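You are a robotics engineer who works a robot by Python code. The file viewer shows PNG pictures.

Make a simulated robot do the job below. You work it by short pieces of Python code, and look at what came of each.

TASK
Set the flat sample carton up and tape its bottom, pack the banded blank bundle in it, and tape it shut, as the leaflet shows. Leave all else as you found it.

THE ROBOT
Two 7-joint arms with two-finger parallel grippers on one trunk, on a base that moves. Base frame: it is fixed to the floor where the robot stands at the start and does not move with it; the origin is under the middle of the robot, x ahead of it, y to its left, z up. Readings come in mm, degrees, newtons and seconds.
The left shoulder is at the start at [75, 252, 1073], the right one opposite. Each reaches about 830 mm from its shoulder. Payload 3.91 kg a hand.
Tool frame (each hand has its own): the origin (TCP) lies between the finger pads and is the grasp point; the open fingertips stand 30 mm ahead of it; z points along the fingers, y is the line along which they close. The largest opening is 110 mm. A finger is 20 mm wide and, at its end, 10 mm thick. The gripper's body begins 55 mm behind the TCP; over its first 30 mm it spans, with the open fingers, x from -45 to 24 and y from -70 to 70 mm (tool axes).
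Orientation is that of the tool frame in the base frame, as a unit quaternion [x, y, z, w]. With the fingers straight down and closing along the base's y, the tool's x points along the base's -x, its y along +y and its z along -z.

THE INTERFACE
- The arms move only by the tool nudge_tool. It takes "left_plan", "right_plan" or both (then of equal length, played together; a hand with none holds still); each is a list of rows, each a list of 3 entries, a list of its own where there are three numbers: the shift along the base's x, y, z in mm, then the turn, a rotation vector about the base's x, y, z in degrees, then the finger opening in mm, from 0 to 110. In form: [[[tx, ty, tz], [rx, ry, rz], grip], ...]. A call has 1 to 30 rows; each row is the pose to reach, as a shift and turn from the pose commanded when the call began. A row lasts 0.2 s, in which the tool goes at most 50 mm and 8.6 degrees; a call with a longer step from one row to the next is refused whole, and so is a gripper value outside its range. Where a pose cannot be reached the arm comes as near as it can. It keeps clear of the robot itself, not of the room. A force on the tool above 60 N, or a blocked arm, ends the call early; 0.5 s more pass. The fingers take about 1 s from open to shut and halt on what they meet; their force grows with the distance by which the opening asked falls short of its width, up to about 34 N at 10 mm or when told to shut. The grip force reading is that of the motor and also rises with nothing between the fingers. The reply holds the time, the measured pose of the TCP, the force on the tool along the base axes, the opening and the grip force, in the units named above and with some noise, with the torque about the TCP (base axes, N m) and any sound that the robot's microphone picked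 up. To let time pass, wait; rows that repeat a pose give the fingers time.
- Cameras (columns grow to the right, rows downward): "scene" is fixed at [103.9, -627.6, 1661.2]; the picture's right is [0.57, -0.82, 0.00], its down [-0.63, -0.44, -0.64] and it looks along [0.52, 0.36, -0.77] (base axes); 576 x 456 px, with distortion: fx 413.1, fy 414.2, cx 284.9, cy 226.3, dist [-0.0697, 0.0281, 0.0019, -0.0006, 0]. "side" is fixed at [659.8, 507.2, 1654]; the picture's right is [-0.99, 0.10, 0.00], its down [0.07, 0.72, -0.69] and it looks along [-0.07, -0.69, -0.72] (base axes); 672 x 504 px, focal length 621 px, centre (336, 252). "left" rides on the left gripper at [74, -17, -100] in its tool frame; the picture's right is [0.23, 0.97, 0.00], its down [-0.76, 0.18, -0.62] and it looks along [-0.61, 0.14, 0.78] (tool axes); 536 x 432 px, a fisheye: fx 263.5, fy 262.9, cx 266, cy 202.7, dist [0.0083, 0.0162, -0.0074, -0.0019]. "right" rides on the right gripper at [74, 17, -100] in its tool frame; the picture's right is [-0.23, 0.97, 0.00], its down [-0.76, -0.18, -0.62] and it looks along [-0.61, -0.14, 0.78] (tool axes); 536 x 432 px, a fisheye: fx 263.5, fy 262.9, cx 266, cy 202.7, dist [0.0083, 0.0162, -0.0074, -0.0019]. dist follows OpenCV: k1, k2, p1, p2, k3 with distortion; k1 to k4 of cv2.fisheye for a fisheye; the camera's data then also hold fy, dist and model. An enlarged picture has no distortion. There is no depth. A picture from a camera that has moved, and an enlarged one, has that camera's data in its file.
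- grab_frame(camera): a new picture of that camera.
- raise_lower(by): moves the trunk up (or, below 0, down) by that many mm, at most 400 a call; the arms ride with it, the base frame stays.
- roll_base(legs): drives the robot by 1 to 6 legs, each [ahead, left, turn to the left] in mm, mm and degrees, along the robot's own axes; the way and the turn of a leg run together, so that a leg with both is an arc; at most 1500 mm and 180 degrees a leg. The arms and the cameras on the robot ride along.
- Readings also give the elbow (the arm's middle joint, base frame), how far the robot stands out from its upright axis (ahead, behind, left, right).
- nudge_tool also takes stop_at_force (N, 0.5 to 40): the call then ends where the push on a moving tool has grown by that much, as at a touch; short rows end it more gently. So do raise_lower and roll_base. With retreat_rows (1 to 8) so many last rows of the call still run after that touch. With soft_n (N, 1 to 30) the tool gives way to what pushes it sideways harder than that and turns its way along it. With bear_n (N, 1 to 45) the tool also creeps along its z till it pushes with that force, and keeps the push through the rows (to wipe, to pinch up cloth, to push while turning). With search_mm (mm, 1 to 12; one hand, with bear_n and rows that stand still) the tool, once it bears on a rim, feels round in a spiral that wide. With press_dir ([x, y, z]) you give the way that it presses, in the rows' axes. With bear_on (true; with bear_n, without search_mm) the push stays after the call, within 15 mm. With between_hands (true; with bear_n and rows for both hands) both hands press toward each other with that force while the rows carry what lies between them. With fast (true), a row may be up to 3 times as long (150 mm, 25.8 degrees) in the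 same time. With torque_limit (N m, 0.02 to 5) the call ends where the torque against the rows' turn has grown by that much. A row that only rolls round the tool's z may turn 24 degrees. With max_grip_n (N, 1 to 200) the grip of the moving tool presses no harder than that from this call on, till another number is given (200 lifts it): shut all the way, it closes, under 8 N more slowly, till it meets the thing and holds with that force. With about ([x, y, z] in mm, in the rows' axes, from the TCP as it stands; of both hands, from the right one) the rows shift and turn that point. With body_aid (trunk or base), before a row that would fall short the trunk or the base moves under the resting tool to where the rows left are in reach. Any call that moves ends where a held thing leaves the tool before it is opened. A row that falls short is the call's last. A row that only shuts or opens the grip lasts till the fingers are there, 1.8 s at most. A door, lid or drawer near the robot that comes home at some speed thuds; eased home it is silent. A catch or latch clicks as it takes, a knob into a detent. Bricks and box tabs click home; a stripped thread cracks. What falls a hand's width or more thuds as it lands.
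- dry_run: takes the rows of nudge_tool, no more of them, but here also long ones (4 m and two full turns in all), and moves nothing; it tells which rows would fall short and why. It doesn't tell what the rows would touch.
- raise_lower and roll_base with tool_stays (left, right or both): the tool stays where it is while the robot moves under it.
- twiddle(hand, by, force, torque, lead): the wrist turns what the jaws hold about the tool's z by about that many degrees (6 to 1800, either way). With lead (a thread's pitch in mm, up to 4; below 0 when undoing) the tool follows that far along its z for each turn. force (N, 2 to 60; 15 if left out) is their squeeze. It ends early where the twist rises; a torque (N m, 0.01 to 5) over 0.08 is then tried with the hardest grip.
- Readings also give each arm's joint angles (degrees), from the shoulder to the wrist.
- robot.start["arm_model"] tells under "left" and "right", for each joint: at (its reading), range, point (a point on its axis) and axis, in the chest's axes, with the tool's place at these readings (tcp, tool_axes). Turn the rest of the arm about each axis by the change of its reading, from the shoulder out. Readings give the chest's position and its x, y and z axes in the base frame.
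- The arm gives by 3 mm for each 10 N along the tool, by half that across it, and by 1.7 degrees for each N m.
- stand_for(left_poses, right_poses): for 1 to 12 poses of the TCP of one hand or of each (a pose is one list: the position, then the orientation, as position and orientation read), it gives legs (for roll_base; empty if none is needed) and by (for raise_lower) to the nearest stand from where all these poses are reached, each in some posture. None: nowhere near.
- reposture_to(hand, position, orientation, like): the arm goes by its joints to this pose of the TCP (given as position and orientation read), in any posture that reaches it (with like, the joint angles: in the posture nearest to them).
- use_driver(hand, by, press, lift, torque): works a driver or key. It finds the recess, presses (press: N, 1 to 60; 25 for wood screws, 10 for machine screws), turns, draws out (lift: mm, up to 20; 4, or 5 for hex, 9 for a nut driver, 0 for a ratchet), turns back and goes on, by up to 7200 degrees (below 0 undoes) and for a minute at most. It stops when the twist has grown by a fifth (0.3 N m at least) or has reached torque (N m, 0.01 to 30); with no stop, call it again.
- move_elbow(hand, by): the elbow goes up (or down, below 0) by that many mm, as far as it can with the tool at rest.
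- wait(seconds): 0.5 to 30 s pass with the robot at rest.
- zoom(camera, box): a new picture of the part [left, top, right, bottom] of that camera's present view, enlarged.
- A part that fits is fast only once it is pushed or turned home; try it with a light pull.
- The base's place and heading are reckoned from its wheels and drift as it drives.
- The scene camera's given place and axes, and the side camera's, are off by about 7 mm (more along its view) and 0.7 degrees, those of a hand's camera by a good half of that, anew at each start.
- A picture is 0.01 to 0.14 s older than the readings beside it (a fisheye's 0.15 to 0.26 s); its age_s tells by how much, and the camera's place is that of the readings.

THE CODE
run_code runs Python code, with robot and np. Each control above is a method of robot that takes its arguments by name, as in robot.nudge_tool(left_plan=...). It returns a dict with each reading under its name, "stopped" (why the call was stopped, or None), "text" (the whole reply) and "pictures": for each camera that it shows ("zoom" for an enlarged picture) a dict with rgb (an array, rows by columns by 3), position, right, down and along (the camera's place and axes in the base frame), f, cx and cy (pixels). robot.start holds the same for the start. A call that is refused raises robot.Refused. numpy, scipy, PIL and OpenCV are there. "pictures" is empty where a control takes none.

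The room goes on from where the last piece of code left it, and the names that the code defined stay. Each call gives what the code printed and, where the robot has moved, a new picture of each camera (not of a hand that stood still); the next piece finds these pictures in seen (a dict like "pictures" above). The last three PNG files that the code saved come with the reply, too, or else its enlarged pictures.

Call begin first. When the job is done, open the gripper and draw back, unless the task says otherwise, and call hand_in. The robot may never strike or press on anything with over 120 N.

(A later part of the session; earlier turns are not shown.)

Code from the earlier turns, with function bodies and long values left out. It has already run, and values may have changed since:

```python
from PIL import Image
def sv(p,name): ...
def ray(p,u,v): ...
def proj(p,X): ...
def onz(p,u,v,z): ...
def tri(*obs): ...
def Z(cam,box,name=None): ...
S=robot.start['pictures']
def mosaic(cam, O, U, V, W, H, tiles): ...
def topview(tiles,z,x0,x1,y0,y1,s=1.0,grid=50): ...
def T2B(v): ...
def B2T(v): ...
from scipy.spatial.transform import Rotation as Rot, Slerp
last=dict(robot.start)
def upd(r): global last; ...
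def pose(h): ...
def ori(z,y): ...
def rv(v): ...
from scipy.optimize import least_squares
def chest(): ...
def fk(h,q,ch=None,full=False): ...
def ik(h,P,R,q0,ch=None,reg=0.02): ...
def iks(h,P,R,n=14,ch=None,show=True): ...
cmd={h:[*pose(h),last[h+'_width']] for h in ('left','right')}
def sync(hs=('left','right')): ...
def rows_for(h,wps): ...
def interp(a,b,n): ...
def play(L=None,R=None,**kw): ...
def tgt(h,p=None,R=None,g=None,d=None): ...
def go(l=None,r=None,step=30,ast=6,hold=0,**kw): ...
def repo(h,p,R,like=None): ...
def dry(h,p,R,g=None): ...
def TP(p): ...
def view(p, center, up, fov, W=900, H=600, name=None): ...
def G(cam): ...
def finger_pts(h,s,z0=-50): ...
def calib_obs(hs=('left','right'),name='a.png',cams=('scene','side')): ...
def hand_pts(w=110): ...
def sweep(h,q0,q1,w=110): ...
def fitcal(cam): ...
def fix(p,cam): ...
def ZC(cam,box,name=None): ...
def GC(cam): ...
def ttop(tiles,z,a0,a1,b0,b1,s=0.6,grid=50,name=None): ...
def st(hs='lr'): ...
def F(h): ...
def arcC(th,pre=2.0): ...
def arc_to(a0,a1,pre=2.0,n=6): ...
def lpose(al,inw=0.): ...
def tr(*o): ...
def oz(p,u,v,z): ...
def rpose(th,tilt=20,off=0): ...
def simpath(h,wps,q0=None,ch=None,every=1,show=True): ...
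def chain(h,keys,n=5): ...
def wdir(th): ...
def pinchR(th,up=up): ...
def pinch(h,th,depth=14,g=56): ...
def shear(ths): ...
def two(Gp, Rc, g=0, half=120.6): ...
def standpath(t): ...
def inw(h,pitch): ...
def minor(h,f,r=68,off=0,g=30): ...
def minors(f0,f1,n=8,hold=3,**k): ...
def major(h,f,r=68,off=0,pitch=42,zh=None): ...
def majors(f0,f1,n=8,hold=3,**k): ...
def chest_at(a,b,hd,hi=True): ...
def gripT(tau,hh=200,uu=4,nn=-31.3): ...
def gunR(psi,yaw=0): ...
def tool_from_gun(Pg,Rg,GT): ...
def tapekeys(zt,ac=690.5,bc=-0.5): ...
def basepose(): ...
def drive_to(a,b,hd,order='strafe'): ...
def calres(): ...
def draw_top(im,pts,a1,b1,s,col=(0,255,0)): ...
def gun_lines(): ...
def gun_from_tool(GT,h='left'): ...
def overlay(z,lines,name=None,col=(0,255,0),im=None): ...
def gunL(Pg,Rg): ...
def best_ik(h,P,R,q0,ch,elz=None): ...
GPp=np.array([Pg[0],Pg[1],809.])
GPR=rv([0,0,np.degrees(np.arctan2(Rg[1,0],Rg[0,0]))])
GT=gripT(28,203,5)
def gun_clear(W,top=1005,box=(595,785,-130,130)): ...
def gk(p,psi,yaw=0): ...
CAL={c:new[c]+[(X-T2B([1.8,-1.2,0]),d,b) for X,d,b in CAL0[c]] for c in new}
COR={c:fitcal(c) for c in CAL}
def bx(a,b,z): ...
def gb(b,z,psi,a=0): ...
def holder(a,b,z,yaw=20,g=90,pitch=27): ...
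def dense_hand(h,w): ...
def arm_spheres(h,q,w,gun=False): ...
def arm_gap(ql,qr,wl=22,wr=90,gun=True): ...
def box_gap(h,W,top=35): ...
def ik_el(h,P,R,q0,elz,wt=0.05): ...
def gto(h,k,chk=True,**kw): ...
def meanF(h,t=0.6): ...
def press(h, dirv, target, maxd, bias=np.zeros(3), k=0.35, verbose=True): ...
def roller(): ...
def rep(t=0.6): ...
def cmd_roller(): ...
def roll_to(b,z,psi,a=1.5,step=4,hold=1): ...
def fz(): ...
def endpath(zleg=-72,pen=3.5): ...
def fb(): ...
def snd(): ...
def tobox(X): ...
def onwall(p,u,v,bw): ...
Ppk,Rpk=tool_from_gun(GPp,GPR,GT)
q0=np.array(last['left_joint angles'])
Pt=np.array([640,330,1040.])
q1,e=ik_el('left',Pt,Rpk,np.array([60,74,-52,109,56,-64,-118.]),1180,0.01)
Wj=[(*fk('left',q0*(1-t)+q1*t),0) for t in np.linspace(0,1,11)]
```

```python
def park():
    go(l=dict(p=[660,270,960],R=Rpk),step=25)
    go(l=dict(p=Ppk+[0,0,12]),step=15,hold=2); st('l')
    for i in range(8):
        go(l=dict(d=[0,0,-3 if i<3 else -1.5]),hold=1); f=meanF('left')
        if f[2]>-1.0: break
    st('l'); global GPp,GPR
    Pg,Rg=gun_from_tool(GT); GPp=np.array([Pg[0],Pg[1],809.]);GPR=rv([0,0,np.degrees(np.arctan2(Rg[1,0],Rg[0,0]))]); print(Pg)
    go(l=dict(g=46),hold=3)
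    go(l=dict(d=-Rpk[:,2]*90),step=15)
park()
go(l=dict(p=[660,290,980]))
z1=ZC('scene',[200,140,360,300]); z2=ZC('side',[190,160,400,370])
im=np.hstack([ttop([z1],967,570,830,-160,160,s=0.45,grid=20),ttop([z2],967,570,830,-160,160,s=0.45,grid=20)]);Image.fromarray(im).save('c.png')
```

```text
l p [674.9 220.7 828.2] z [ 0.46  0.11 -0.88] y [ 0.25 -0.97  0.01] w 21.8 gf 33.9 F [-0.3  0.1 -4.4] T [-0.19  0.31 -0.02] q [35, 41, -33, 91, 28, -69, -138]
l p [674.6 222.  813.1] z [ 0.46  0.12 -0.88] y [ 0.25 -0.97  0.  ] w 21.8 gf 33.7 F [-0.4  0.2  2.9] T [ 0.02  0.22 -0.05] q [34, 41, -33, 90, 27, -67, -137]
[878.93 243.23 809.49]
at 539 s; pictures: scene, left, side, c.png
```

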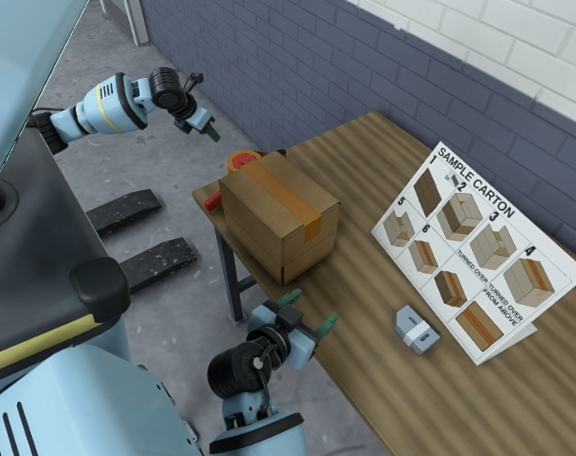

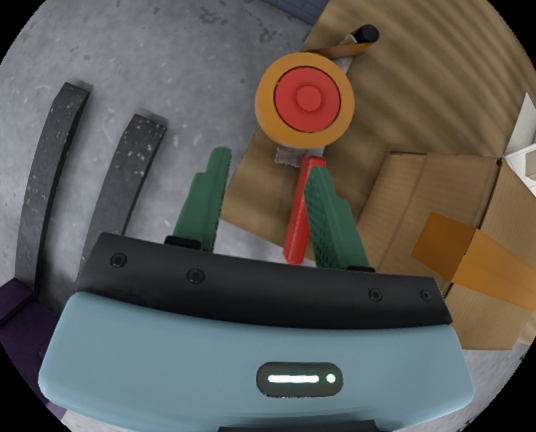

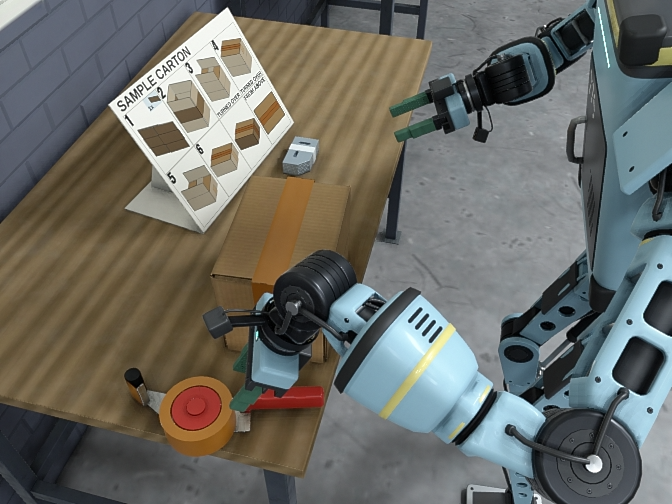

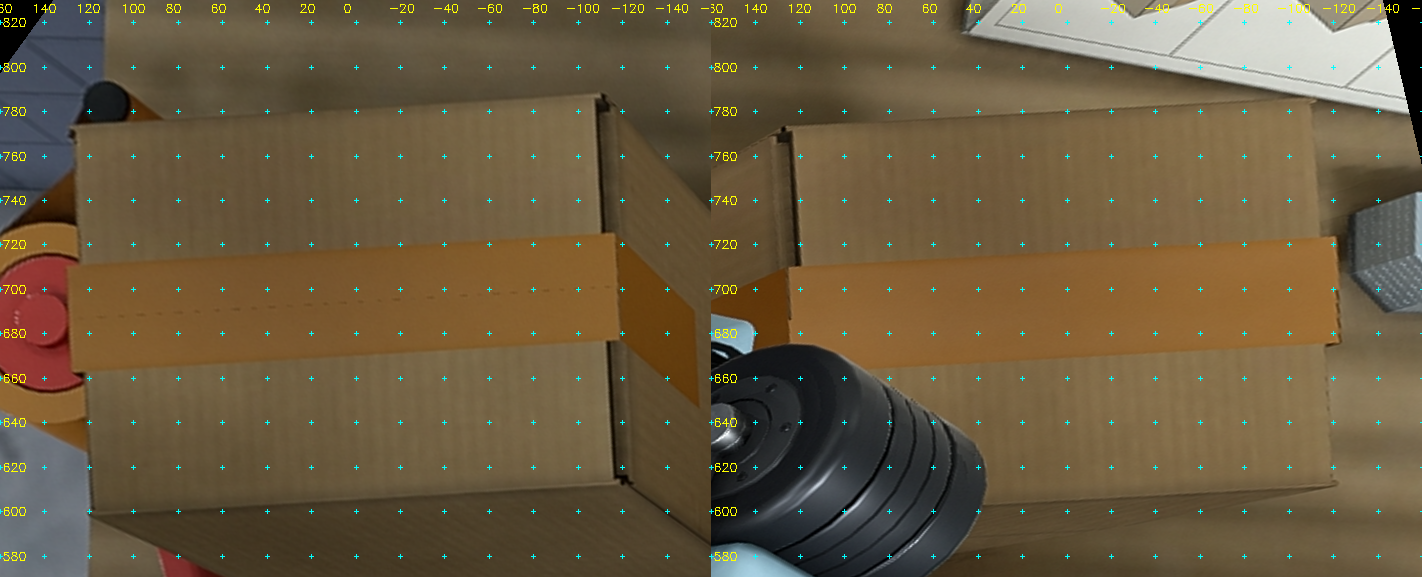

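```python
BX=dict(c=np.array([693.2,3.0,0.]),yaw=3.1,zt=968.)
def flip(h,C,rho,pitch,half=121.8,yaw=3.1,g=80):
    s=1 if h=='left' else -1
    Rw=rv([0,0,yaw])@rv([0,rho,0]);R=inw(h,pitch);R0=inw(h,0)
    ex=-10 if pitch>=0 else 10
    edge=np.array([0,s*half,0.])+ex*R0[:,0]
    P=edge-R@np.array([ex,0,30.])
    return (np.array(C,float)+Rw@P,Rw@R,g)
C0_=np.array([693.2,3,898.]);C1_=np.array([685,-20,960.]);C2_=np.array([690,0,850.])
seq=[(C0_,0,27),(C1_,0,27),(C1_,0,0)]+[(C1_,r,0) for r in (45,90,135,180)]+[(C1_,180,-27),(C2_,180,-27)]
for h,q0 in (('left',[60,50,-50,92,110,-60,-63]),('right',[62,40,-50,82,100,-70,-72])):
    q=np.array(q0,float);print(h)
    for s_ in seq:
        k=flip(h,*s_);q,e,m=best_ik(h,k[0],k[1],q,chest(),1080);print('  e%.0f m%.0f'%(e,m),q.round().astype(int).tolist(),fk(h,q,None,True)[2][3].round())
```

```text
left
  e0 m35 [59, 43, -50, 53, 126, -80, -99] [ 378.  309. 1078.]
  e0 m37 [56, 46, -42, 69, 121, -78, -85] [ 361.  327. 1082.]
  e0 m23 [50, 34, -28, 49, 134, -92, -100] [ 370.  275. 1035.]
  e0 m23 [50, 34, -28, 49, 134, -92, -55] [ 371.  275. 1035.]
  e0 m23 [50, 34, -28, 49, 134, -92, -10] [ 371.  275. 1035.]
  e0 m23 [50, 34, -28, 49, 134, -92, 35] [ 370.  275. 1035.]
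  e0 m23 [50, 34, -28, 49, 134, -92, 80] [ 370.  275. 1035.]
  e0 m36 [56, 46, -41, 69, 120, -79, 95] [ 360.  325. 1079.]
  e0 m35 [59, 39, -56, 44, 129, -79, 73] [ 388.  289. 1067.]
right
  e0 m39 [69, 19, -72, 58, 125, -54, -84] [ 459. -483. 1072.]
  e0 m47 [69, 25, -65, 71, 117, -57, -72] [ 452. -521. 1082.]
  e0 m34 [55, 15, -43, 56, 130, -69, -96] [ 420. -469. 1015.]
  e0 m34 [55, 15, -43, 56, 130, -69, -51] [ 420. -469. 1015.]
  e0 m34 [55, 15, -43, 56, 130, -69, -6] [ 420. -469. 1015.]
  e0 m34 [55, 15, -43, 56, 130, -69, 39] [ 420. -469. 1015.]
  e0 m34 [55, 15, -43, 56, 130, -69, 84] [ 420. -469. 1015.]
  e0 m48 [68, 25, -63, 71, 115, -58, 109] [ 450. -519. 1077.]
  e0 m35 [67, 15, -74, 50, 129, -55, 87] [ 455. -464. 1058.]
at 539 s; pictures: none, as the robot has not moved
```

```python
def both(*a,**k):
    return flip('left',*a,**k),flip('right',*a,**k)
a,b=both(C0_+[0,0,90],0,27,half=200)
gto('right',(np.array([600,-330,1000.]),b[1],80)); 
gto('left',a);gto('right',b); st()
a,b=both(C0_,0,27,half=135)
gto('left',a,step=15);gto('right',b,step=15,hold=1)
half=135
def sq(): 
    upd(robot.wait(seconds=0.6)); return F('left')[1],F('right')[1]
for half in (126,123,121,119.5,118,117,116):
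    a,b=both(C0_,0,27,half=half); go(l=dict(p=a[0],R=a[1]),r=dict(p=b[0],R=b[1]),step=3,hold=1); f=sq(); print(half,f)
    if (f[0]-f[1])/2>10: break
st()
```

```text
l p [ 680.1  236.4 1005.2] z [ 0.05 -0.89 -0.46] y [1.   0.06 0.  ] w 79.8 gf 0.1 F [-0.9  0.4  0.3] T [0.02 0.02 0.01] q [56, 40, -13, 52, 101, -104, -89]
r p [ 706.5 -227.1 1000.4] z [-0.05  0.89 -0.45] y [-1.   -0.06 -0.  ] w 80.4 gf 0.1 F [ 0.1 -0.2  0.5] T [ 0.01 -0.01  0.  ] q [81, 33, -82, 71, 138, -55, -82]
126 (np.float64(-0.6), np.float64(0.1))
123 (np.float64(0.6), np.float64(-0.8))
121 (np.float64(3.5), np.float64(-3.3))
119.5 (np.float64(6.8), np.float64(-6.5))
118 (np.float64(9.1), np.float64(-8.9))
117 (np.float64(9.6), np.float64(-10.6))
l p [683.9 158.4 914.6] z [ 0.05 -0.89 -0.46] y [1.   0.06 0.  ] w 79.8 gf 0.4 F [ 0.4  9.6 -0.5] T [ 0.07  0.   -0.1 ] q [49, 32, -15, 54, 96, -94, -93]
r p [ 702.2 -151.6  911.2] z [-0.05  0.89 -0.46] y [-1.   -0.05 -0.  ] w 80.4 gf 0.1 F [ -0.3 -10.6   0.9] T [-0.07  0.01  0.13] q [74, 20, -84, 58, 137, -50, -89]
at 562 s; pictures: scene, right, left, side
```

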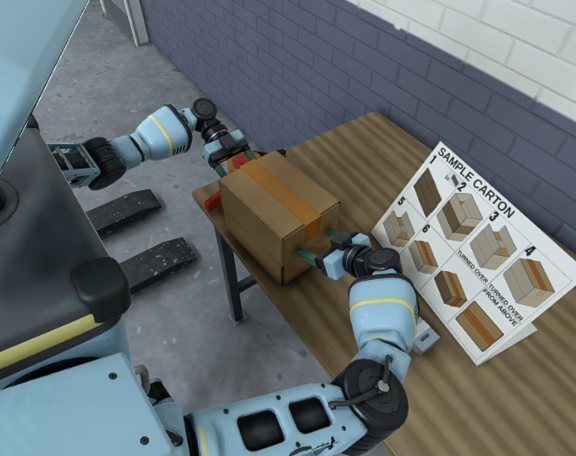

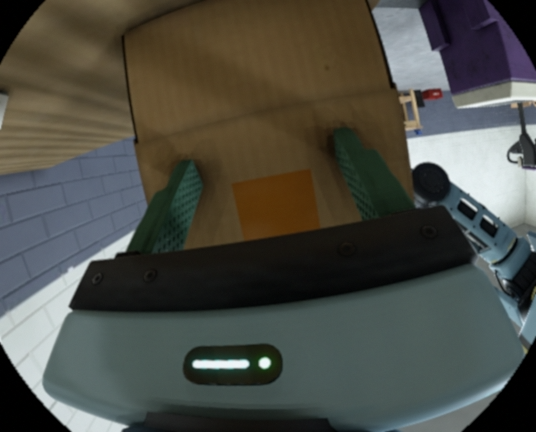

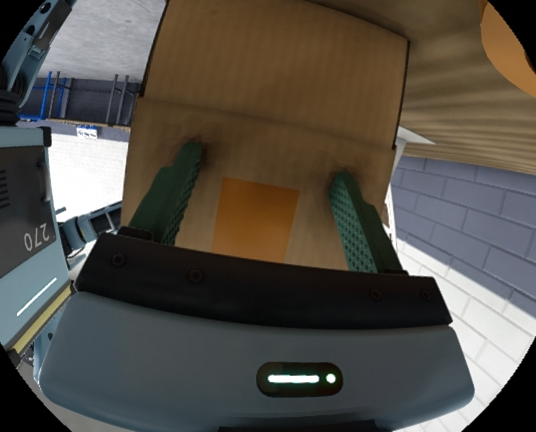

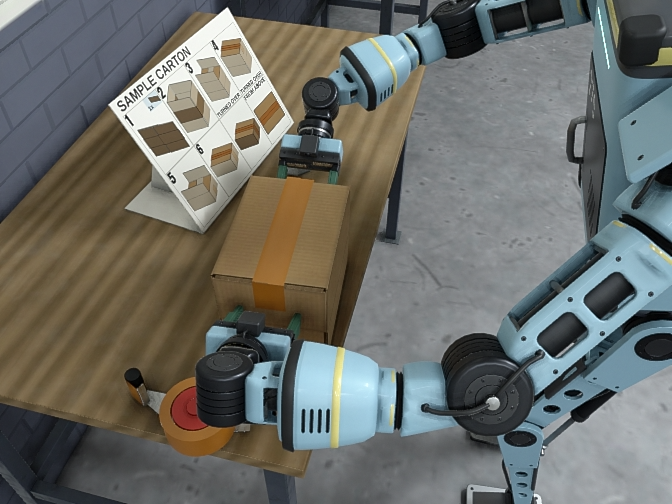

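```python
def flipseq(A,B,n,hold=2):
    Ls=[];Rs=[]
    for t in list(np.linspace(0,1,n+1)[1:])+[1]*hold:
        C=np.array(A[0])*(1-t)+np.array(B[0])*t;rho,pit,hf,yw=[A[i]*(1-t)+B[i]*t for i in (1,2,3,4)]
        a,b=both(C,rho,pit,half=hf,yaw=yw);Ls.append(a);Rs.append(b)
    ok=play(Ls,Rs);print(B[1:],F('left'),F('right'),ok);return ok
hf=116.5
A=(C0_,0,27,117,3.1);B=(C0_+[0,0,20],0,27,hf,3.1);flipseq(A,B,6)
C1_=np.array([688,-15,955.])
A,B=B,(C1_,0,20,hf,2);flipseq(A,B,8)
A,B=B,(C1_,0,10,hf,2);flipseq(A,B,5)
A,B=B,(C1_,0,0,hf,2);flipseq(A,B,5); st()
```

```text
OFF left 8.2 0.6
(0, 27, 116.5, 3.1) [-1.  13.3 -0.1] [ -0.4 -13.3  -0.3] False
OFF right 10.5 0.7
(0, 20, 116.5, 2) [-0.2 20.  -0.5] [ -1.  -19.3  -0.9] False
OFF left 8.8 0.3
(0, 10, 116.5, 2) [-0.3 28.8 -0.7] [ -0.3 -27.7   0.2] False
OFF right 8.7 0.4
(0, 0, 116.5, 2) [ 1.4 37.6  0.7] [ -0.5 -37.5  -2.1] False
l p [680.2 135.8 954.5] z [ 0.04 -1.    0.  ] y [ 1.    0.04 -0.  ] w 79.8 gf 0.0 F [ 1.4 37.6  0.7] T [-0.12  0.12 -0.12] q [50, 25, -5, 44, 112, -102, -97]
r p [ 695.3 -169.8  954.1] z [-0.04  1.   -0.  ] y [-1.   -0.04 -0.  ] w 80.4 gf 0.3 F [ -0.5 -37.5  -2.1] T [-0.1  -0.13  0.79] q [58, 18, -54, 55, 141, -64, -101]
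at 569 s; pictures: scene, right, left, side
```

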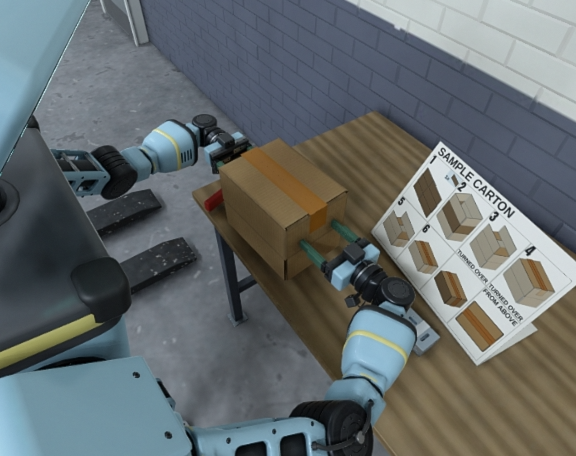

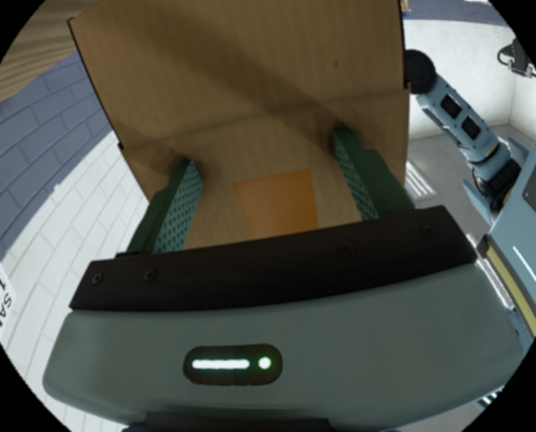

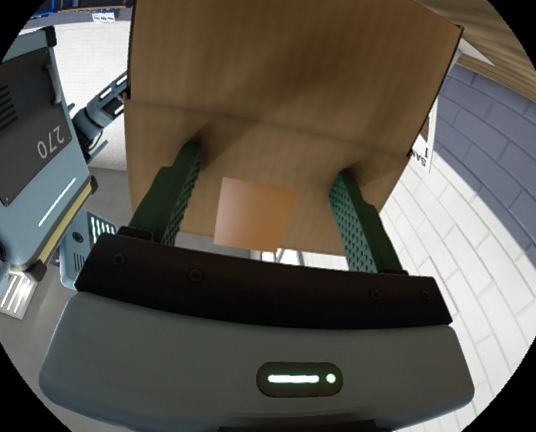

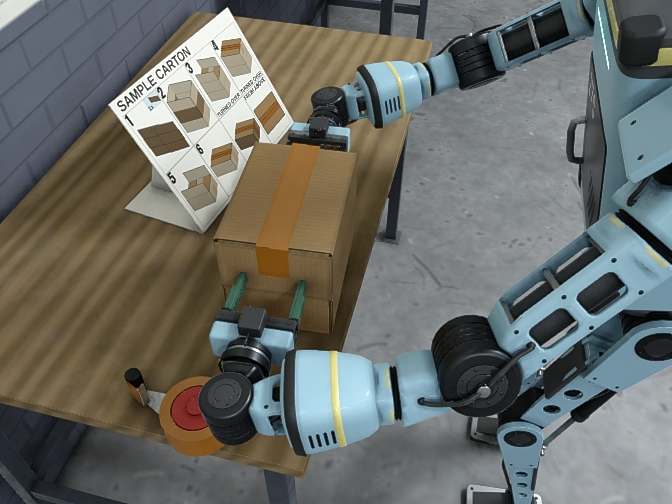

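```python
def play(L=None,R=None,**kw):
    W={h:w for h,w in (('left',L),('right',R)) if w}
    N=len(next(iter(W.values())))
    i=0
    while i<N:
        j=min(N,i+30)
        for h,w in W.items():
            for k in range(i,j):
                if np.degrees(Rot.from_matrix(w[k][1]@cmd[h][1].T).magnitude())>160: j=k;break
        r=upd(robot.nudge_tool(**{h+'_plan':rows_for(h,w[i:j]) for h,w in W.items()},**kw))
        for h,w in W.items(): cmd[h]=[np.array(w[j-1][0],float),w[j-1][1],w[j-1][2]]
        short='out of reach' in r['text'] or 'fell short' in r['text']
        if r['stopped'] or short:
            if short: print('SHORT',[l for l in r['text'].split('\n') if 'reach' in l or 'short' in l])
            sync(list(W)); return False
        for h in W:
            p,Rm=pose(h); e=np.linalg.norm(p-cmd[h][0]); ea=np.degrees(Rot.from_matrix(Rm@cmd[h][1].T).magnitude())
            if e>8+0.5*np.linalg.norm(r[h+'_wrist_force']) or ea>5: print('OFF',h,round(e,1),round(ea,1)); return False
        i=j
    return True
sbb=rv([0,0,2])[:,1]
for d in (5,2,1,1,0.7,0.7):
    upd(robot.nudge_tool(left_plan=[[T2B(sbb*d).tolist(),[0,0,0],80]]*3,right_plan=[[T2B(-sbb*d).tolist(),[0,0,0],80]]*3))
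    f=sq();print(f)
    if (f[0]-f[1])/2<13: break
st()
a,b=both(C1_,0,0,half=118.5,yaw=2); print(a[0],b[0])
cmd['left']=list(a);cmd['right']=list(b)
```

```text
(np.float64(29.2), np.float64(-28.9))
(np.float64(24.2), np.float64(-24.6))
(np.float64(22.1), np.float64(-23.2))
(np.float64(21.0), np.float64(-20.9))
(np.float64(18.9), np.float64(-20.0))
(np.float64(17.1), np.float64(-18.6))
l p [681.3 135.2 953.4] z [ 0.04 -1.    0.01] y [ 1.    0.04 -0.  ] w 79.8 gf 0.2 F [ 0.3 17.1  1.4] T [-0.18  0.13 -0.07] q [50, 25, -6, 42, 112, -103, -98]
r p [ 693.7 -170.9  954.4] z [-0.03  1.   -0.  ] y [-1.   -0.03 -0.  ] w 80.4 gf 0.3 F [ -1.1 -18.6  -2.2] T [-0.15 -0.16  0.39] q [58, 18, -54, 56, 140, -64, -101]
[682.82 133.41 955.  ] [ 693.18 -163.41  955.  ]
at 577 s; pictures: scene, right, left, side
```

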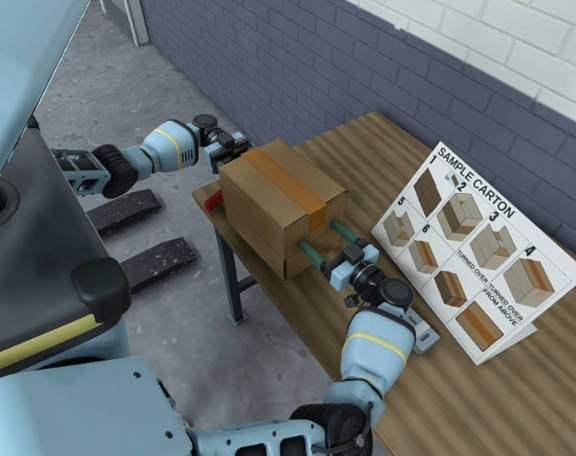

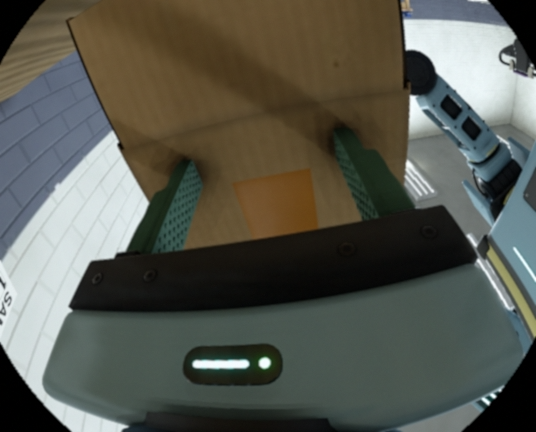

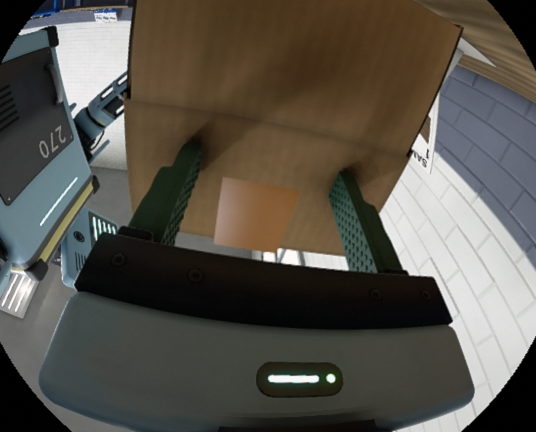

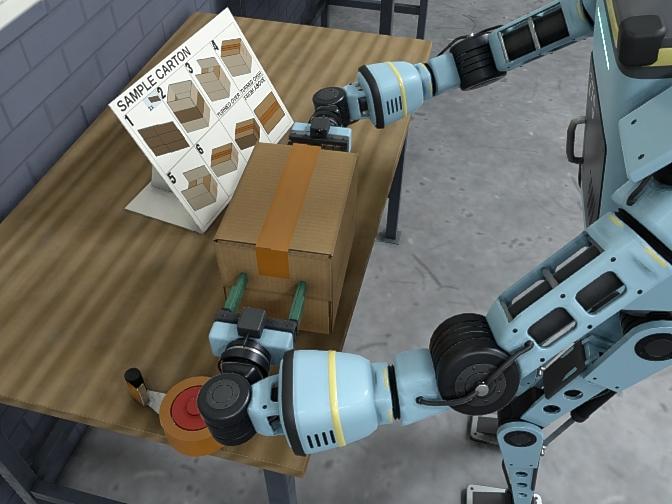

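```python
hf=121.3
A=(C1_,0,0,118.5,2);B=(C1_,0,0,hf,2);flipseq(A,B,3,hold=3)
for rho in (45,90,135,180):
    A,B=B,(C1_,rho,0,hf,2)
    ok=flipseq(A,B,9,hold=3); f=(F('left')[1]-F('right')[1])/2
    if not ok or f<6: break
st()
```

```text
(0, 0, 121.3, 2) [-0.3 12.8  0. ] [  0.1 -13.5  -1.3] True
(45, 0, 121.3, 2) [-0.3 12.5 -0.4] [  0.3 -12.3  -1.9] True
(90, 0, 121.3, 2) [ 0.4 12.7 -0.2] [ -0.6 -14.   -0.2] True
(135, 0, 121.3, 2) [ 0.2 13.9 -0.7] [  0.1 -13.3   0.4] True
(180, 0, 121.3, 2) [ 0.2 14.4 -2.2] [  1.4 -13.8  -0.1] True
l p [680.6 136.  951.7] z [ 0.04 -1.   -0.  ] y [-1.   -0.04 -0.  ] w 79.8 gf 0.1 F [ 0.2 14.4 -2.2] T [ 0.02 -0.07 -0.15] q [52, 30, -22, 42, 126, -98, 79]
r p [ 692.2 -169.8  956.9] z [-0.04  1.   -0.01] y [ 1.    0.04 -0.  ] w 80.4 gf 0.1 F [  1.4 -13.8  -0.1] T [0.07 0.05 0.17] q [58, 19, -55, 57, 142, -63, 79]
at 589 s; pictures: scene, right, left, side
```

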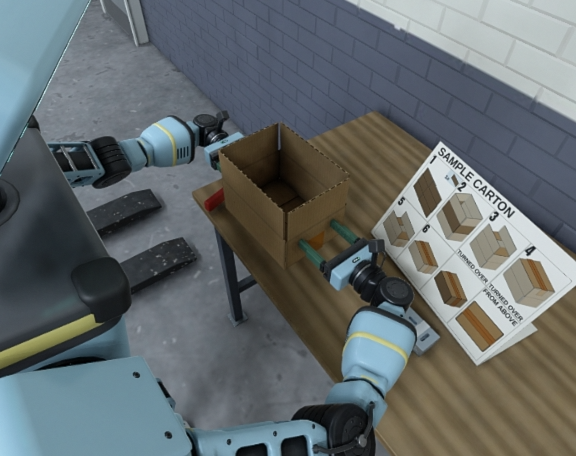

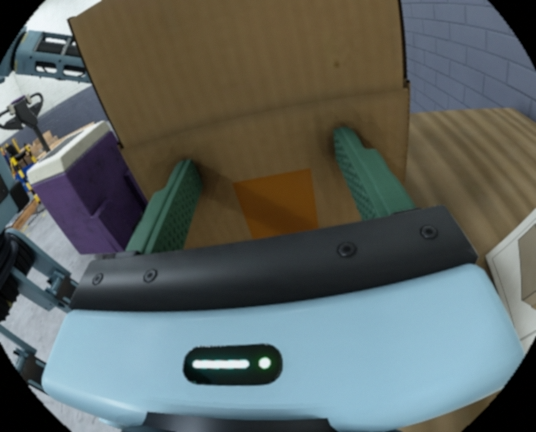

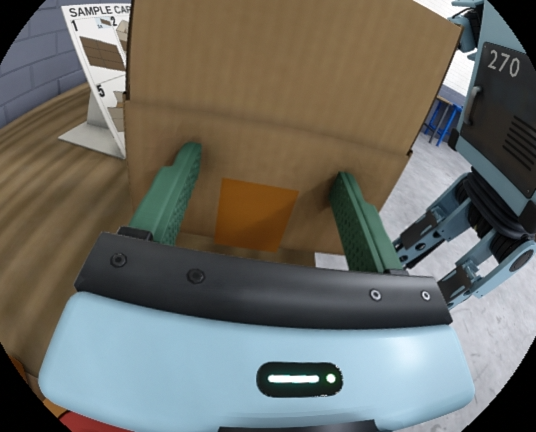

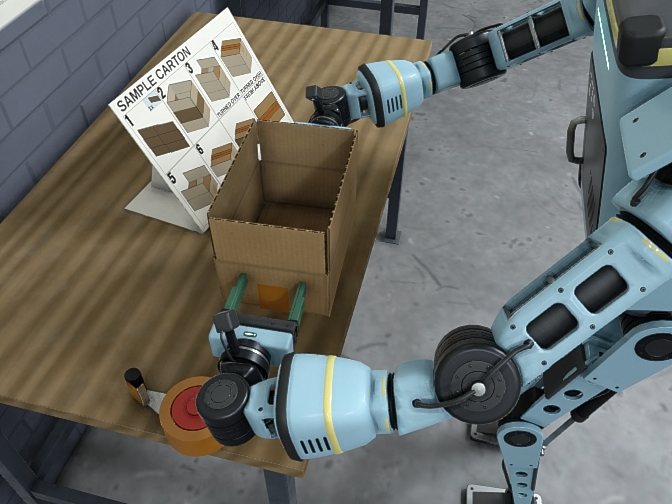

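```python
for p in (-13,-27):
    A,B=B,(C1_,180,p,hf,2); flipseq(A,B,6,hold=3)
C2_=np.array([692,-12,862.])
A,B=B,(C2_,180,-27,hf,2); flipseq(A,B,10,hold=3)
for i in range(8):
    A,B=B,(B[0]-[0,0,3],180,-27,hf,2); flipseq(A,B,1,hold=3)
    if F('left')[2]+F('right')[2]>1.5: break
print(B[0]); st()
```

```text
(180, -13, 121.3, 2) [ 0.1 12.8 -0.8] [  1.1 -13.8  -0.4] True
(180, -27, 121.3, 2) [-1.2 12.6 -0.9] [  1.5 -11.7  -0.6] True
(180, -27, 121.3, 2) [-0.7 10.8 -0.4] [  0.7 -10.8  -0.6] True
(180, -27, 121.3, 2) [ 0.3 11.1 -0.6] [  1.2 -10.6  -0.2] True
(180, -27, 121.3, 2) [-0.7 12.  -0.4] [  0.6 -12.    0.1] True
(180, -27, 121.3, 2) [-1.3 11.6 -0.6] [  0.4 -11.4  -0.1] True
(180, -27, 121.3, 2) [-1.3 12.1  5.2] [  1.5 -10.5   3.2] True
[692. -12. 850.]
l p [685.1 142.  866.1] z [ 0.03 -0.89 -0.45] y [-1.   -0.04 -0.  ] w 79.8 gf 0.0 F [-1.3 12.1  5.2] T [-0.1   0.02 -0.16] q [54, 32, -33, 42, 109, -87, 76]
r p [ 695.3 -168.4  868. ] z [-0.03  0.89 -0.46] y [ 1.    0.03 -0.  ] w 80.5 gf 0.1 F [  1.5 -10.5   3.2] T [ 0.09 -0.03  0.09] q [64, 18, -70, 54, 124, -54, 90]
at 599 s; pictures: scene, right, left, side
```

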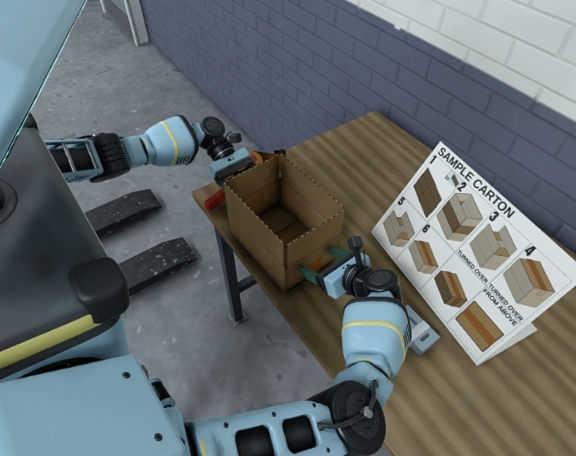

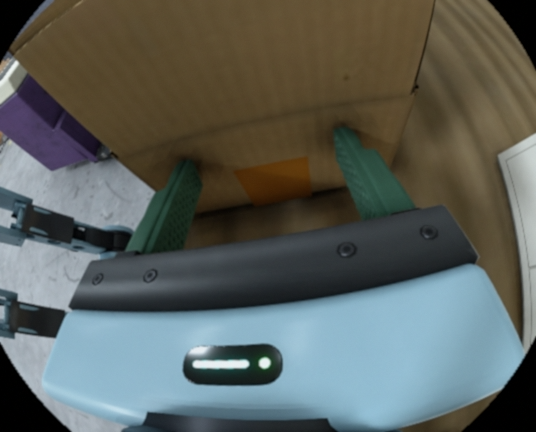

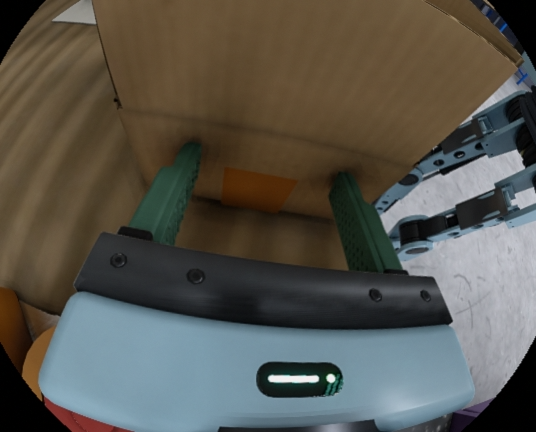

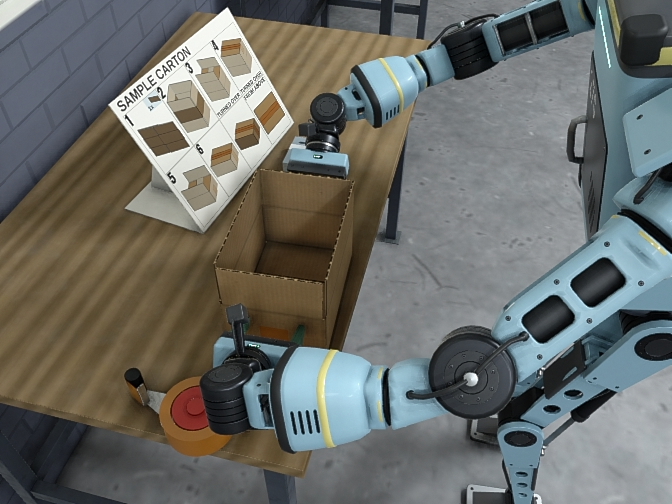

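```python
A,B=B,(B[0]+[0,0,1.5],180,-27,132,2); flipseq(A,B,5,hold=1); sync()
go(l=dict(d=[0,45,50]),r=dict(d=[0,-45,50]),step=15); go(l=dict(d=[-30,70,120]),r=dict(d=[-120,-30,130]),hold=1)
BX=dict(c=np.array([690,-13,0.]),yaw=2,zt=885.)
gto('left',(np.array([660,290,1040.]),inw('left',35),30),chk=False)
gto('right',(np.array([520,-330,1080.]),ori([0.3,0.3,-0.8],[0,1,0]),100),chk=False,hold=1); st()
z1=ZC('scene',[200,140,360,300]); z2=ZC('side',[190,160,400,370])
im=np.hstack([ttop([z1],968,570,830,-170,150,s=0.45,grid=20),ttop([z2],968,570,830,-170,150,s=0.45,grid=20)]);Image.fromarray(im).save('a.png')
b1=ZC('scene',[370,290,466,366],'b.png');b2=ZC('side',[250,115,362,199],'c.png')
```

```text
(180, -27, 132, 2) [-0.7  0.6 -0.1] [ 0.2 -0.3 -0.2] True
SHORT ['left hand out of reach, approached as far as the arm can: row 18 (row 18: joint 5, 7 at its end (1 is at the shoulder); short by 1.0 mm and 5.0 degrees)']
l p [ 659.3  278.5 1036.2] z [ 0.08 -0.84 -0.54] y [ 0.22 -0.51  0.83] w 30.4 gf 0.1 F [ 0.6 -0.3 -0.1] T [ 0.03 -0.01 -0.03] q [105, 61, -118, 59, 164, -80, 172]
r p [ 520.2 -328.5 1080.2] z [ 0.33  0.33 -0.88] y [-0.12  0.94  0.31] w 100.2 gf 0.0 F [-0.3 -1.  -0.3] T [0.   0.   0.03] q [91, 62, -77, 140, 74, -73, 76]
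at 612 s; pictures: scene, right, left, side, a.png, b.png, c.png
```

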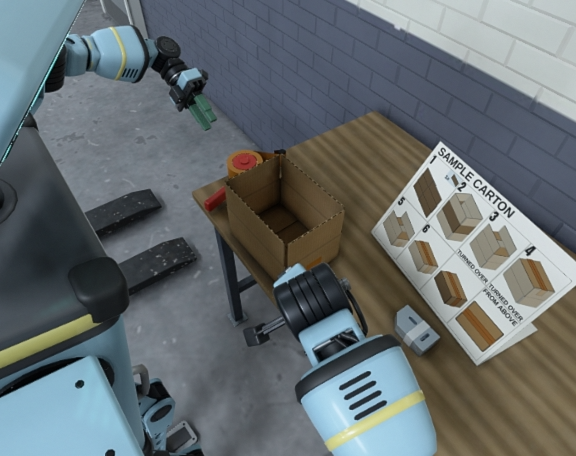

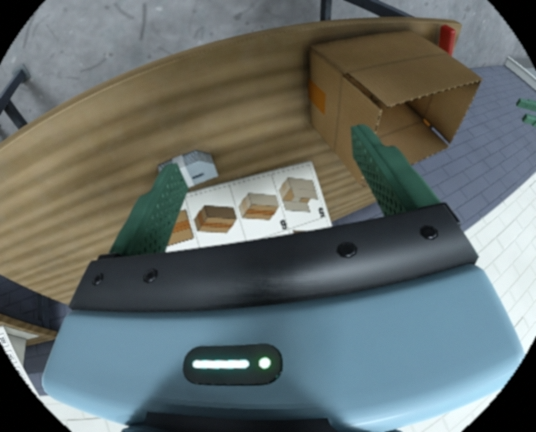

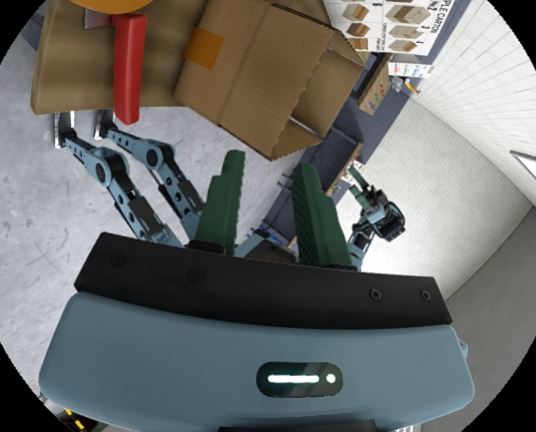

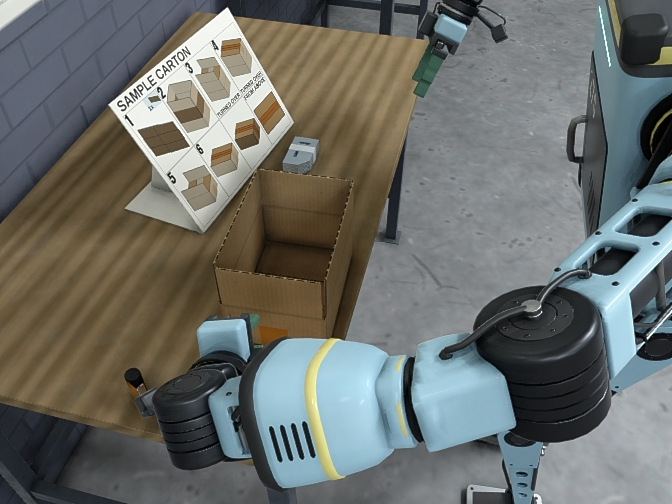

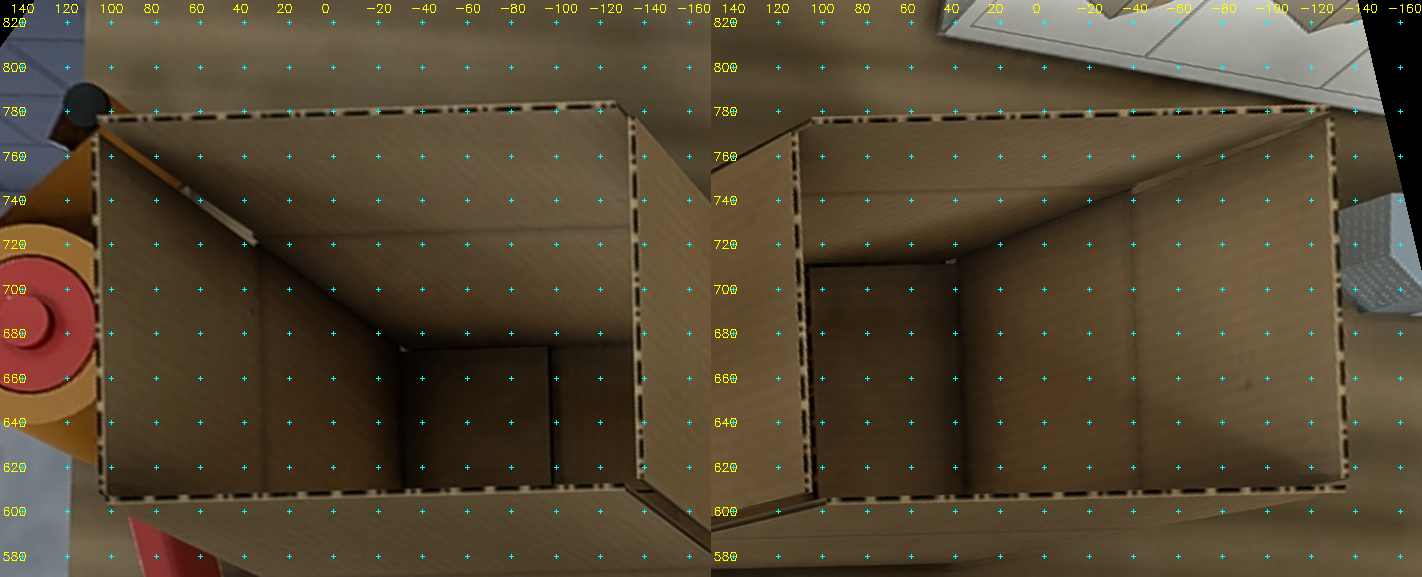

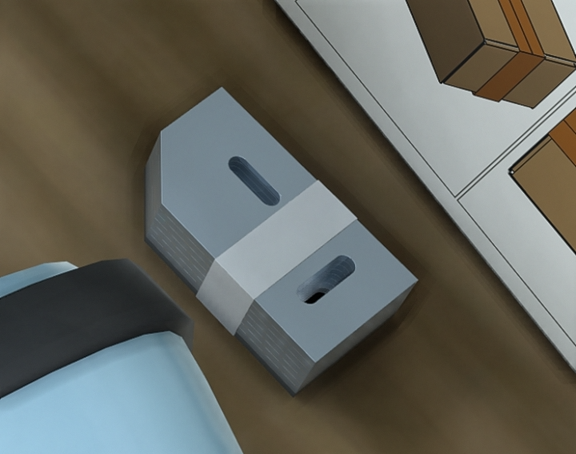

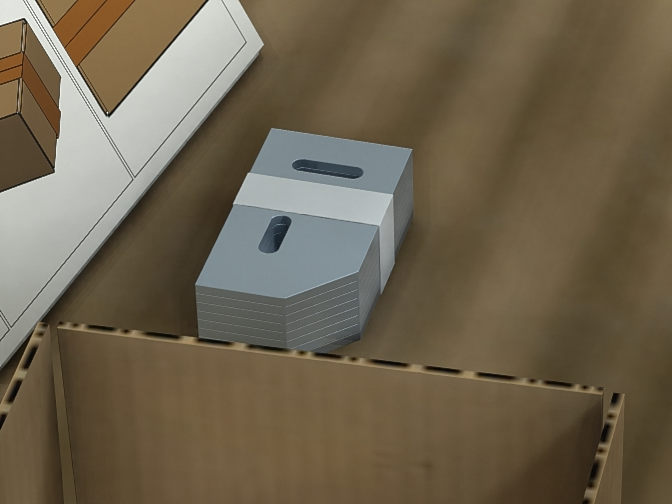

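```python
Rl=inw('left',35)
for rr in (150,90,30,0):
    Rt=Rot.from_rotvec(Rl[:,2]*np.radians(-rr)).as_matrix()@Rl
    q,e=ik('left',np.array([660,290,1040.]),Rt,last['left_joint angles']);print(rr,q.round(),e)
BOX=dict(a=694.3,b=-14.3,z=883.,yaw=1.5)
c=[tr((b1,222,87),(b2,195,285)),tr((b1,418,280),(b2,272,128)),tr((b1,316,362),(b2,413,149)),tr((b1,162,203),(b2,359,272)),tr((b1,161,131),(b2,285,297))]
for x in c: print(x)
print(oz(b1,294,395,780),oz(b1,146,240,780))
```

```text
150 [  96.   59. -100.   51.  151.  -89.   44.] 0.021423137915335216
90 [  90.   36. -147.    2.  146. -115.  172.] 512.1662775559918
30 [  86.   39. -126.    2.  164. -115.  172.] 322.84828575261275
0 [  87.   38. -120.    2.  164. -115.  172.] 225.85618325061878
(array([ 808.1, -349.1,  810.2]), [1.2, 1.2])
(array([ 806.4, -449.4,  810.3]), [1.4, 1.4])
(array([ 750.5, -448.2,  810.6]), [1.4, 1.4])
(array([ 751.7, -370.1,  810.4]), [1.3, 1.3])
(array([ 773.9, -348.6,  811.2]), [1.1, 1.1])
[ 751.9 -448.3  780. ] [ 752.8 -370.8  780. ]
at 612 s; pictures: none, as the robot has not moved
```

```python
for rr in (150,200,250,300,360):
    Rt=Rot.from_rotvec(Rl[:,2]*np.radians(-rr)).as_matrix()@Rl
    q,e=ik('left',np.array([660,290,1040.]),Rt,last['left_joint angles'] if rr==150 else q);print(rr,q.round(),round(e))
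Rb_=ori([0,0,-1],rv([0,0,-1])@[-1,0,0]);Rc_=ori([0,0,-1],rv([0,0,1.5])@[-1,0,0])
q=np.array([66,28,-64,75,57,-87,-50.])
for P,R in (([779,-400,816],Rb_),([760,-380,900],Rb_),([700,-250,1030],Rb_),([694,-14,1030],Rc_),([694,-14,930],Rc_),([694,-14,823],Rc_)):
    q,e,m=best_ik('right',np.array(P,float),R,q,chest(),1200);print('e%.0f m%.0f'%(e,m),q.round().astype(int).tolist(),fk('right',q,None,True)[2][3].round())
```

```text
150 [  96.   59. -100.   51.  151.  -89.   44.] 0
200 [  99.   59. -107.   52.  155.  -88.   92.] 0
250 [ 103.   58. -116.   52.  160.  -87.  140.] 0
300 [  90.   35. -112.    2.  164. -115.  172.] 41
360 [  87.   38. -120.    2.  164. -115.  172.] 226
e0 m14 [80, 8, -91, 16, 88, -68, -80] [ 492. -416. 1120.]
e0 m43 [92, 23, -103, 53, 93, -72, -58] [ 495. -507. 1185.]
e0 m33 [106, 20, -101, 76, 96, -82, -33] [ 506. -486. 1261.]
e7 m0 [99, -23, -90, 28, 88, -87, -39] [ 475. -245. 1230.]
e15 m0 [88, -23, -90, 27, 79, -78, -40] [ 467. -245. 1174.]
e34 m0 [77, -23, -90, 22, 71, -66, -42] [ 448. -245. 1120.]
at 612 s; pictures: none, as the robot has not moved
```

```python
sync()
for rr in (220,130,40,0):
    go(l=dict(p=[640,320,1060],R=Rot.from_rotvec(Rl[:,2]*np.radians(-rr)).as_matrix()@Rl),ast=8)
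st('l')
go(r=dict(p=[580,-440,1000],R=ori([0.25,0,-0.95],[-0.7,0.7,0]),g=80)); st('r')
drive_to(212,-50,0.5)
go(r=dict(p=[740,-400,900],R=Rb_),hold=2); st()
CALS={k:list(v) for k,v in CAL.items()}; COR_S=dict(COR)
def drift(hs,name='a.png'):
    global CAL
    CAL={'scene':[],'side':[]};calib_obs(hs,name);A=np.zeros((3,3));b=np.zeros(3);obs=[]
    for cam in CAL:
        t,R=COR[cam];o=np.array(S[cam]['position'])+t
        for X,d,_ in CAL[cam]:
            dd=R@d;v=X-o;M=np.eye(3)-np.outer(dd,dd);obs.append((M,-M@v));print(cam,B2T(-M@v).round(1))
    s=least_squares(lambda x:np.concatenate([M@np.r_[x,0]-r for M,r in obs]+[0.05*x]),[0,0],loss='cauchy',f_scale=1.5)
    d=B2T(np.r_[s.x,0]);print('seen minus reckoned',d.round(1));return d
DR=drift(('left','right'))
```

```text
l p [ 640.4  320.5 1061.8] z [-0.01 -0.82 -0.58] y [ 1.   -0.   -0.01] w 30.4 gf 0.0 F [-1.2 -0.3  0.1] T [ 0.   -0.03  0.02] q [79, 62, -63, 52, 132, -100, -98]
r p [ 578.9 -440.3  998.5] z [ 0.25  0.   -0.97] y [-0.68  0.72 -0.17] w 80.4 gf 0.0 F [-0.  -0.5  0.8] T [-0.03  0.01 -0.01] q [91, 64, -88, 124, 68, -79, 18]
(np.float64(213.98688921901606), np.float64(-50.13991665697662), 0.5) None
l p [ 693.6  422.2 1061.6] z [-0.   -0.82 -0.57] y [ 1. -0.  0.] w 30.4 gf 0.0 F [-0.1  0.6  0. ] T [ 0.   -0.01  0.02] q [79, 62, -63, 52, 132, -100, -98]
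r p [ 740.  -399.9  902.7] z [ 0.  0. -1.] y [-1.    0.02 -0.  ] w 80.4 gf 0.1 F [-0.6 -0.4 -0.8] T [-0.02  0.   -0.02] q [86, 48, -91, 78, 82, -75, -57]
scene left -1 shift mm [-1.   0.5] err 0.09 True
scene left 1 shift mm [-0.5  0. ] err 0.10 True
scene right -1 shift mm [ -0.8 -28. ] err 1.00 False
scene right 1 shift mm [-0.7 -4.8] err 0.46 False
side left -1 shift mm [-8.4 10.8] err 0.05 True
side left 1 shift mm [-7.9  7.9] err 0.47 False
side right -1 shift mm [-17.1   7. ] err 0.10 True
side right 1 shift mm [-15.    6.9] err 0.08 True
scene [0.1 0.6 1. ]
scene [0.8 0.5 1.4]
side [ 0.7  1.7 -0.6]
side [ 0.6  1.5 -1.8]
side [-0.8  1.  -1.6]
seen minus reckoned [0.5 2.3 0. ]
at 628 s; pictures: scene, right, left, side, a.png
```

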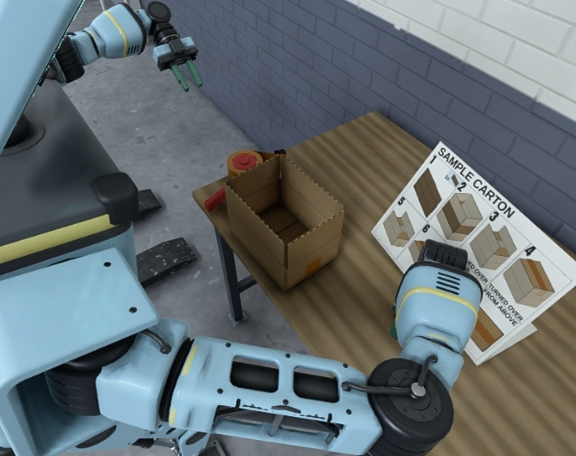

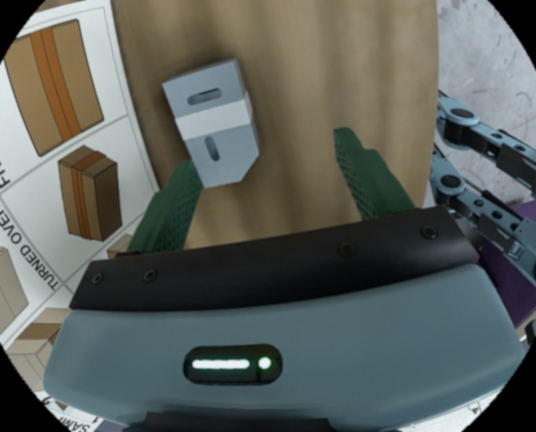

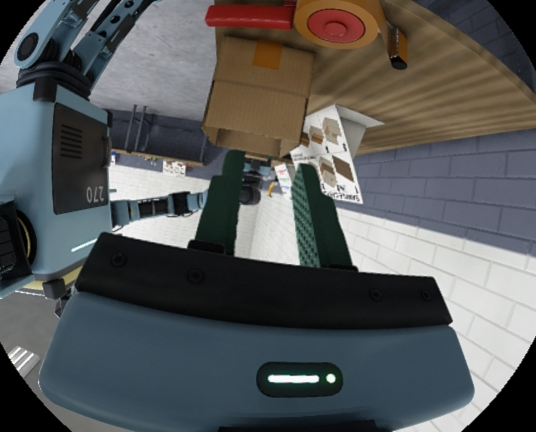

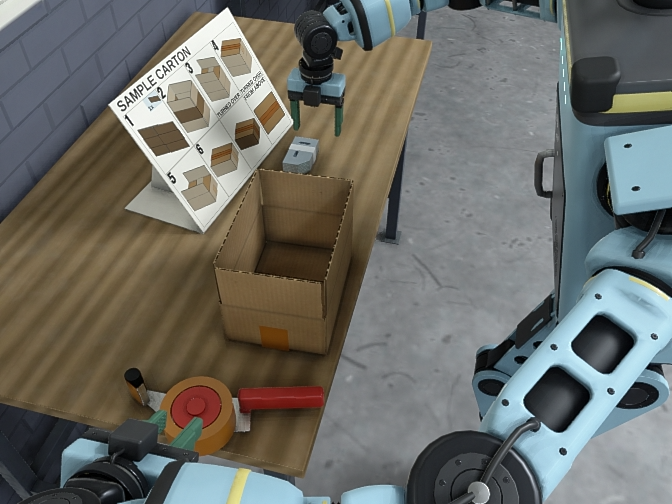

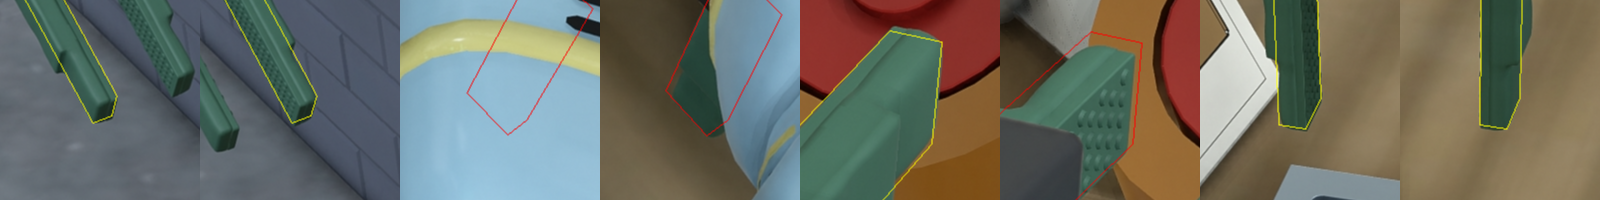

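```python
Pb=np.array([779,-400,816.])-DR
go(r=dict(p=Pb+[0,0,60],g=78),hold=1); 
ok=go(r=dict(p=Pb),step=5,stop_at_force=6); st('r')
if ok:
    go(r=dict(g=0),hold=4); st('r')
    go(r=dict(d=[0,0,30]),step=5,hold=4); st('r')
    ZC('side',[250,95,362,179],'a.png')
```

```text
r p [ 777.5 -403.6  816.3] z [ 0. -0. -1.] y [-1.    0.02 -0.  ] w 78.3 gf 0.1 F [ 0.2 -0.3  0. ] T [-0.03 -0.    0.02] q [79, 36, -91, 53, 83, -67, -69]
r p [ 777.5 -403.4  816.2] z [ 0. -0. -1.] y [-1.    0.02 -0.  ] w 56.0 gf 34.1 F [-1.   0.3  0.4] T [-0.2  -0.28 -0.01] q [79, 35, -91, 53, 83, -67, -69]
r p [ 778.3 -402.1  846. ] z [ 0. -0. -1.] y [-1.    0.02 -0.  ] w 56.0 gf 34.1 F [  0.   -0.1 -12.4] T [-0.01  0.01 -0.02] q [83, 38, -93, 59, 84, -70, -66]
at 636 s; pictures: scene, right, side, a.png
```

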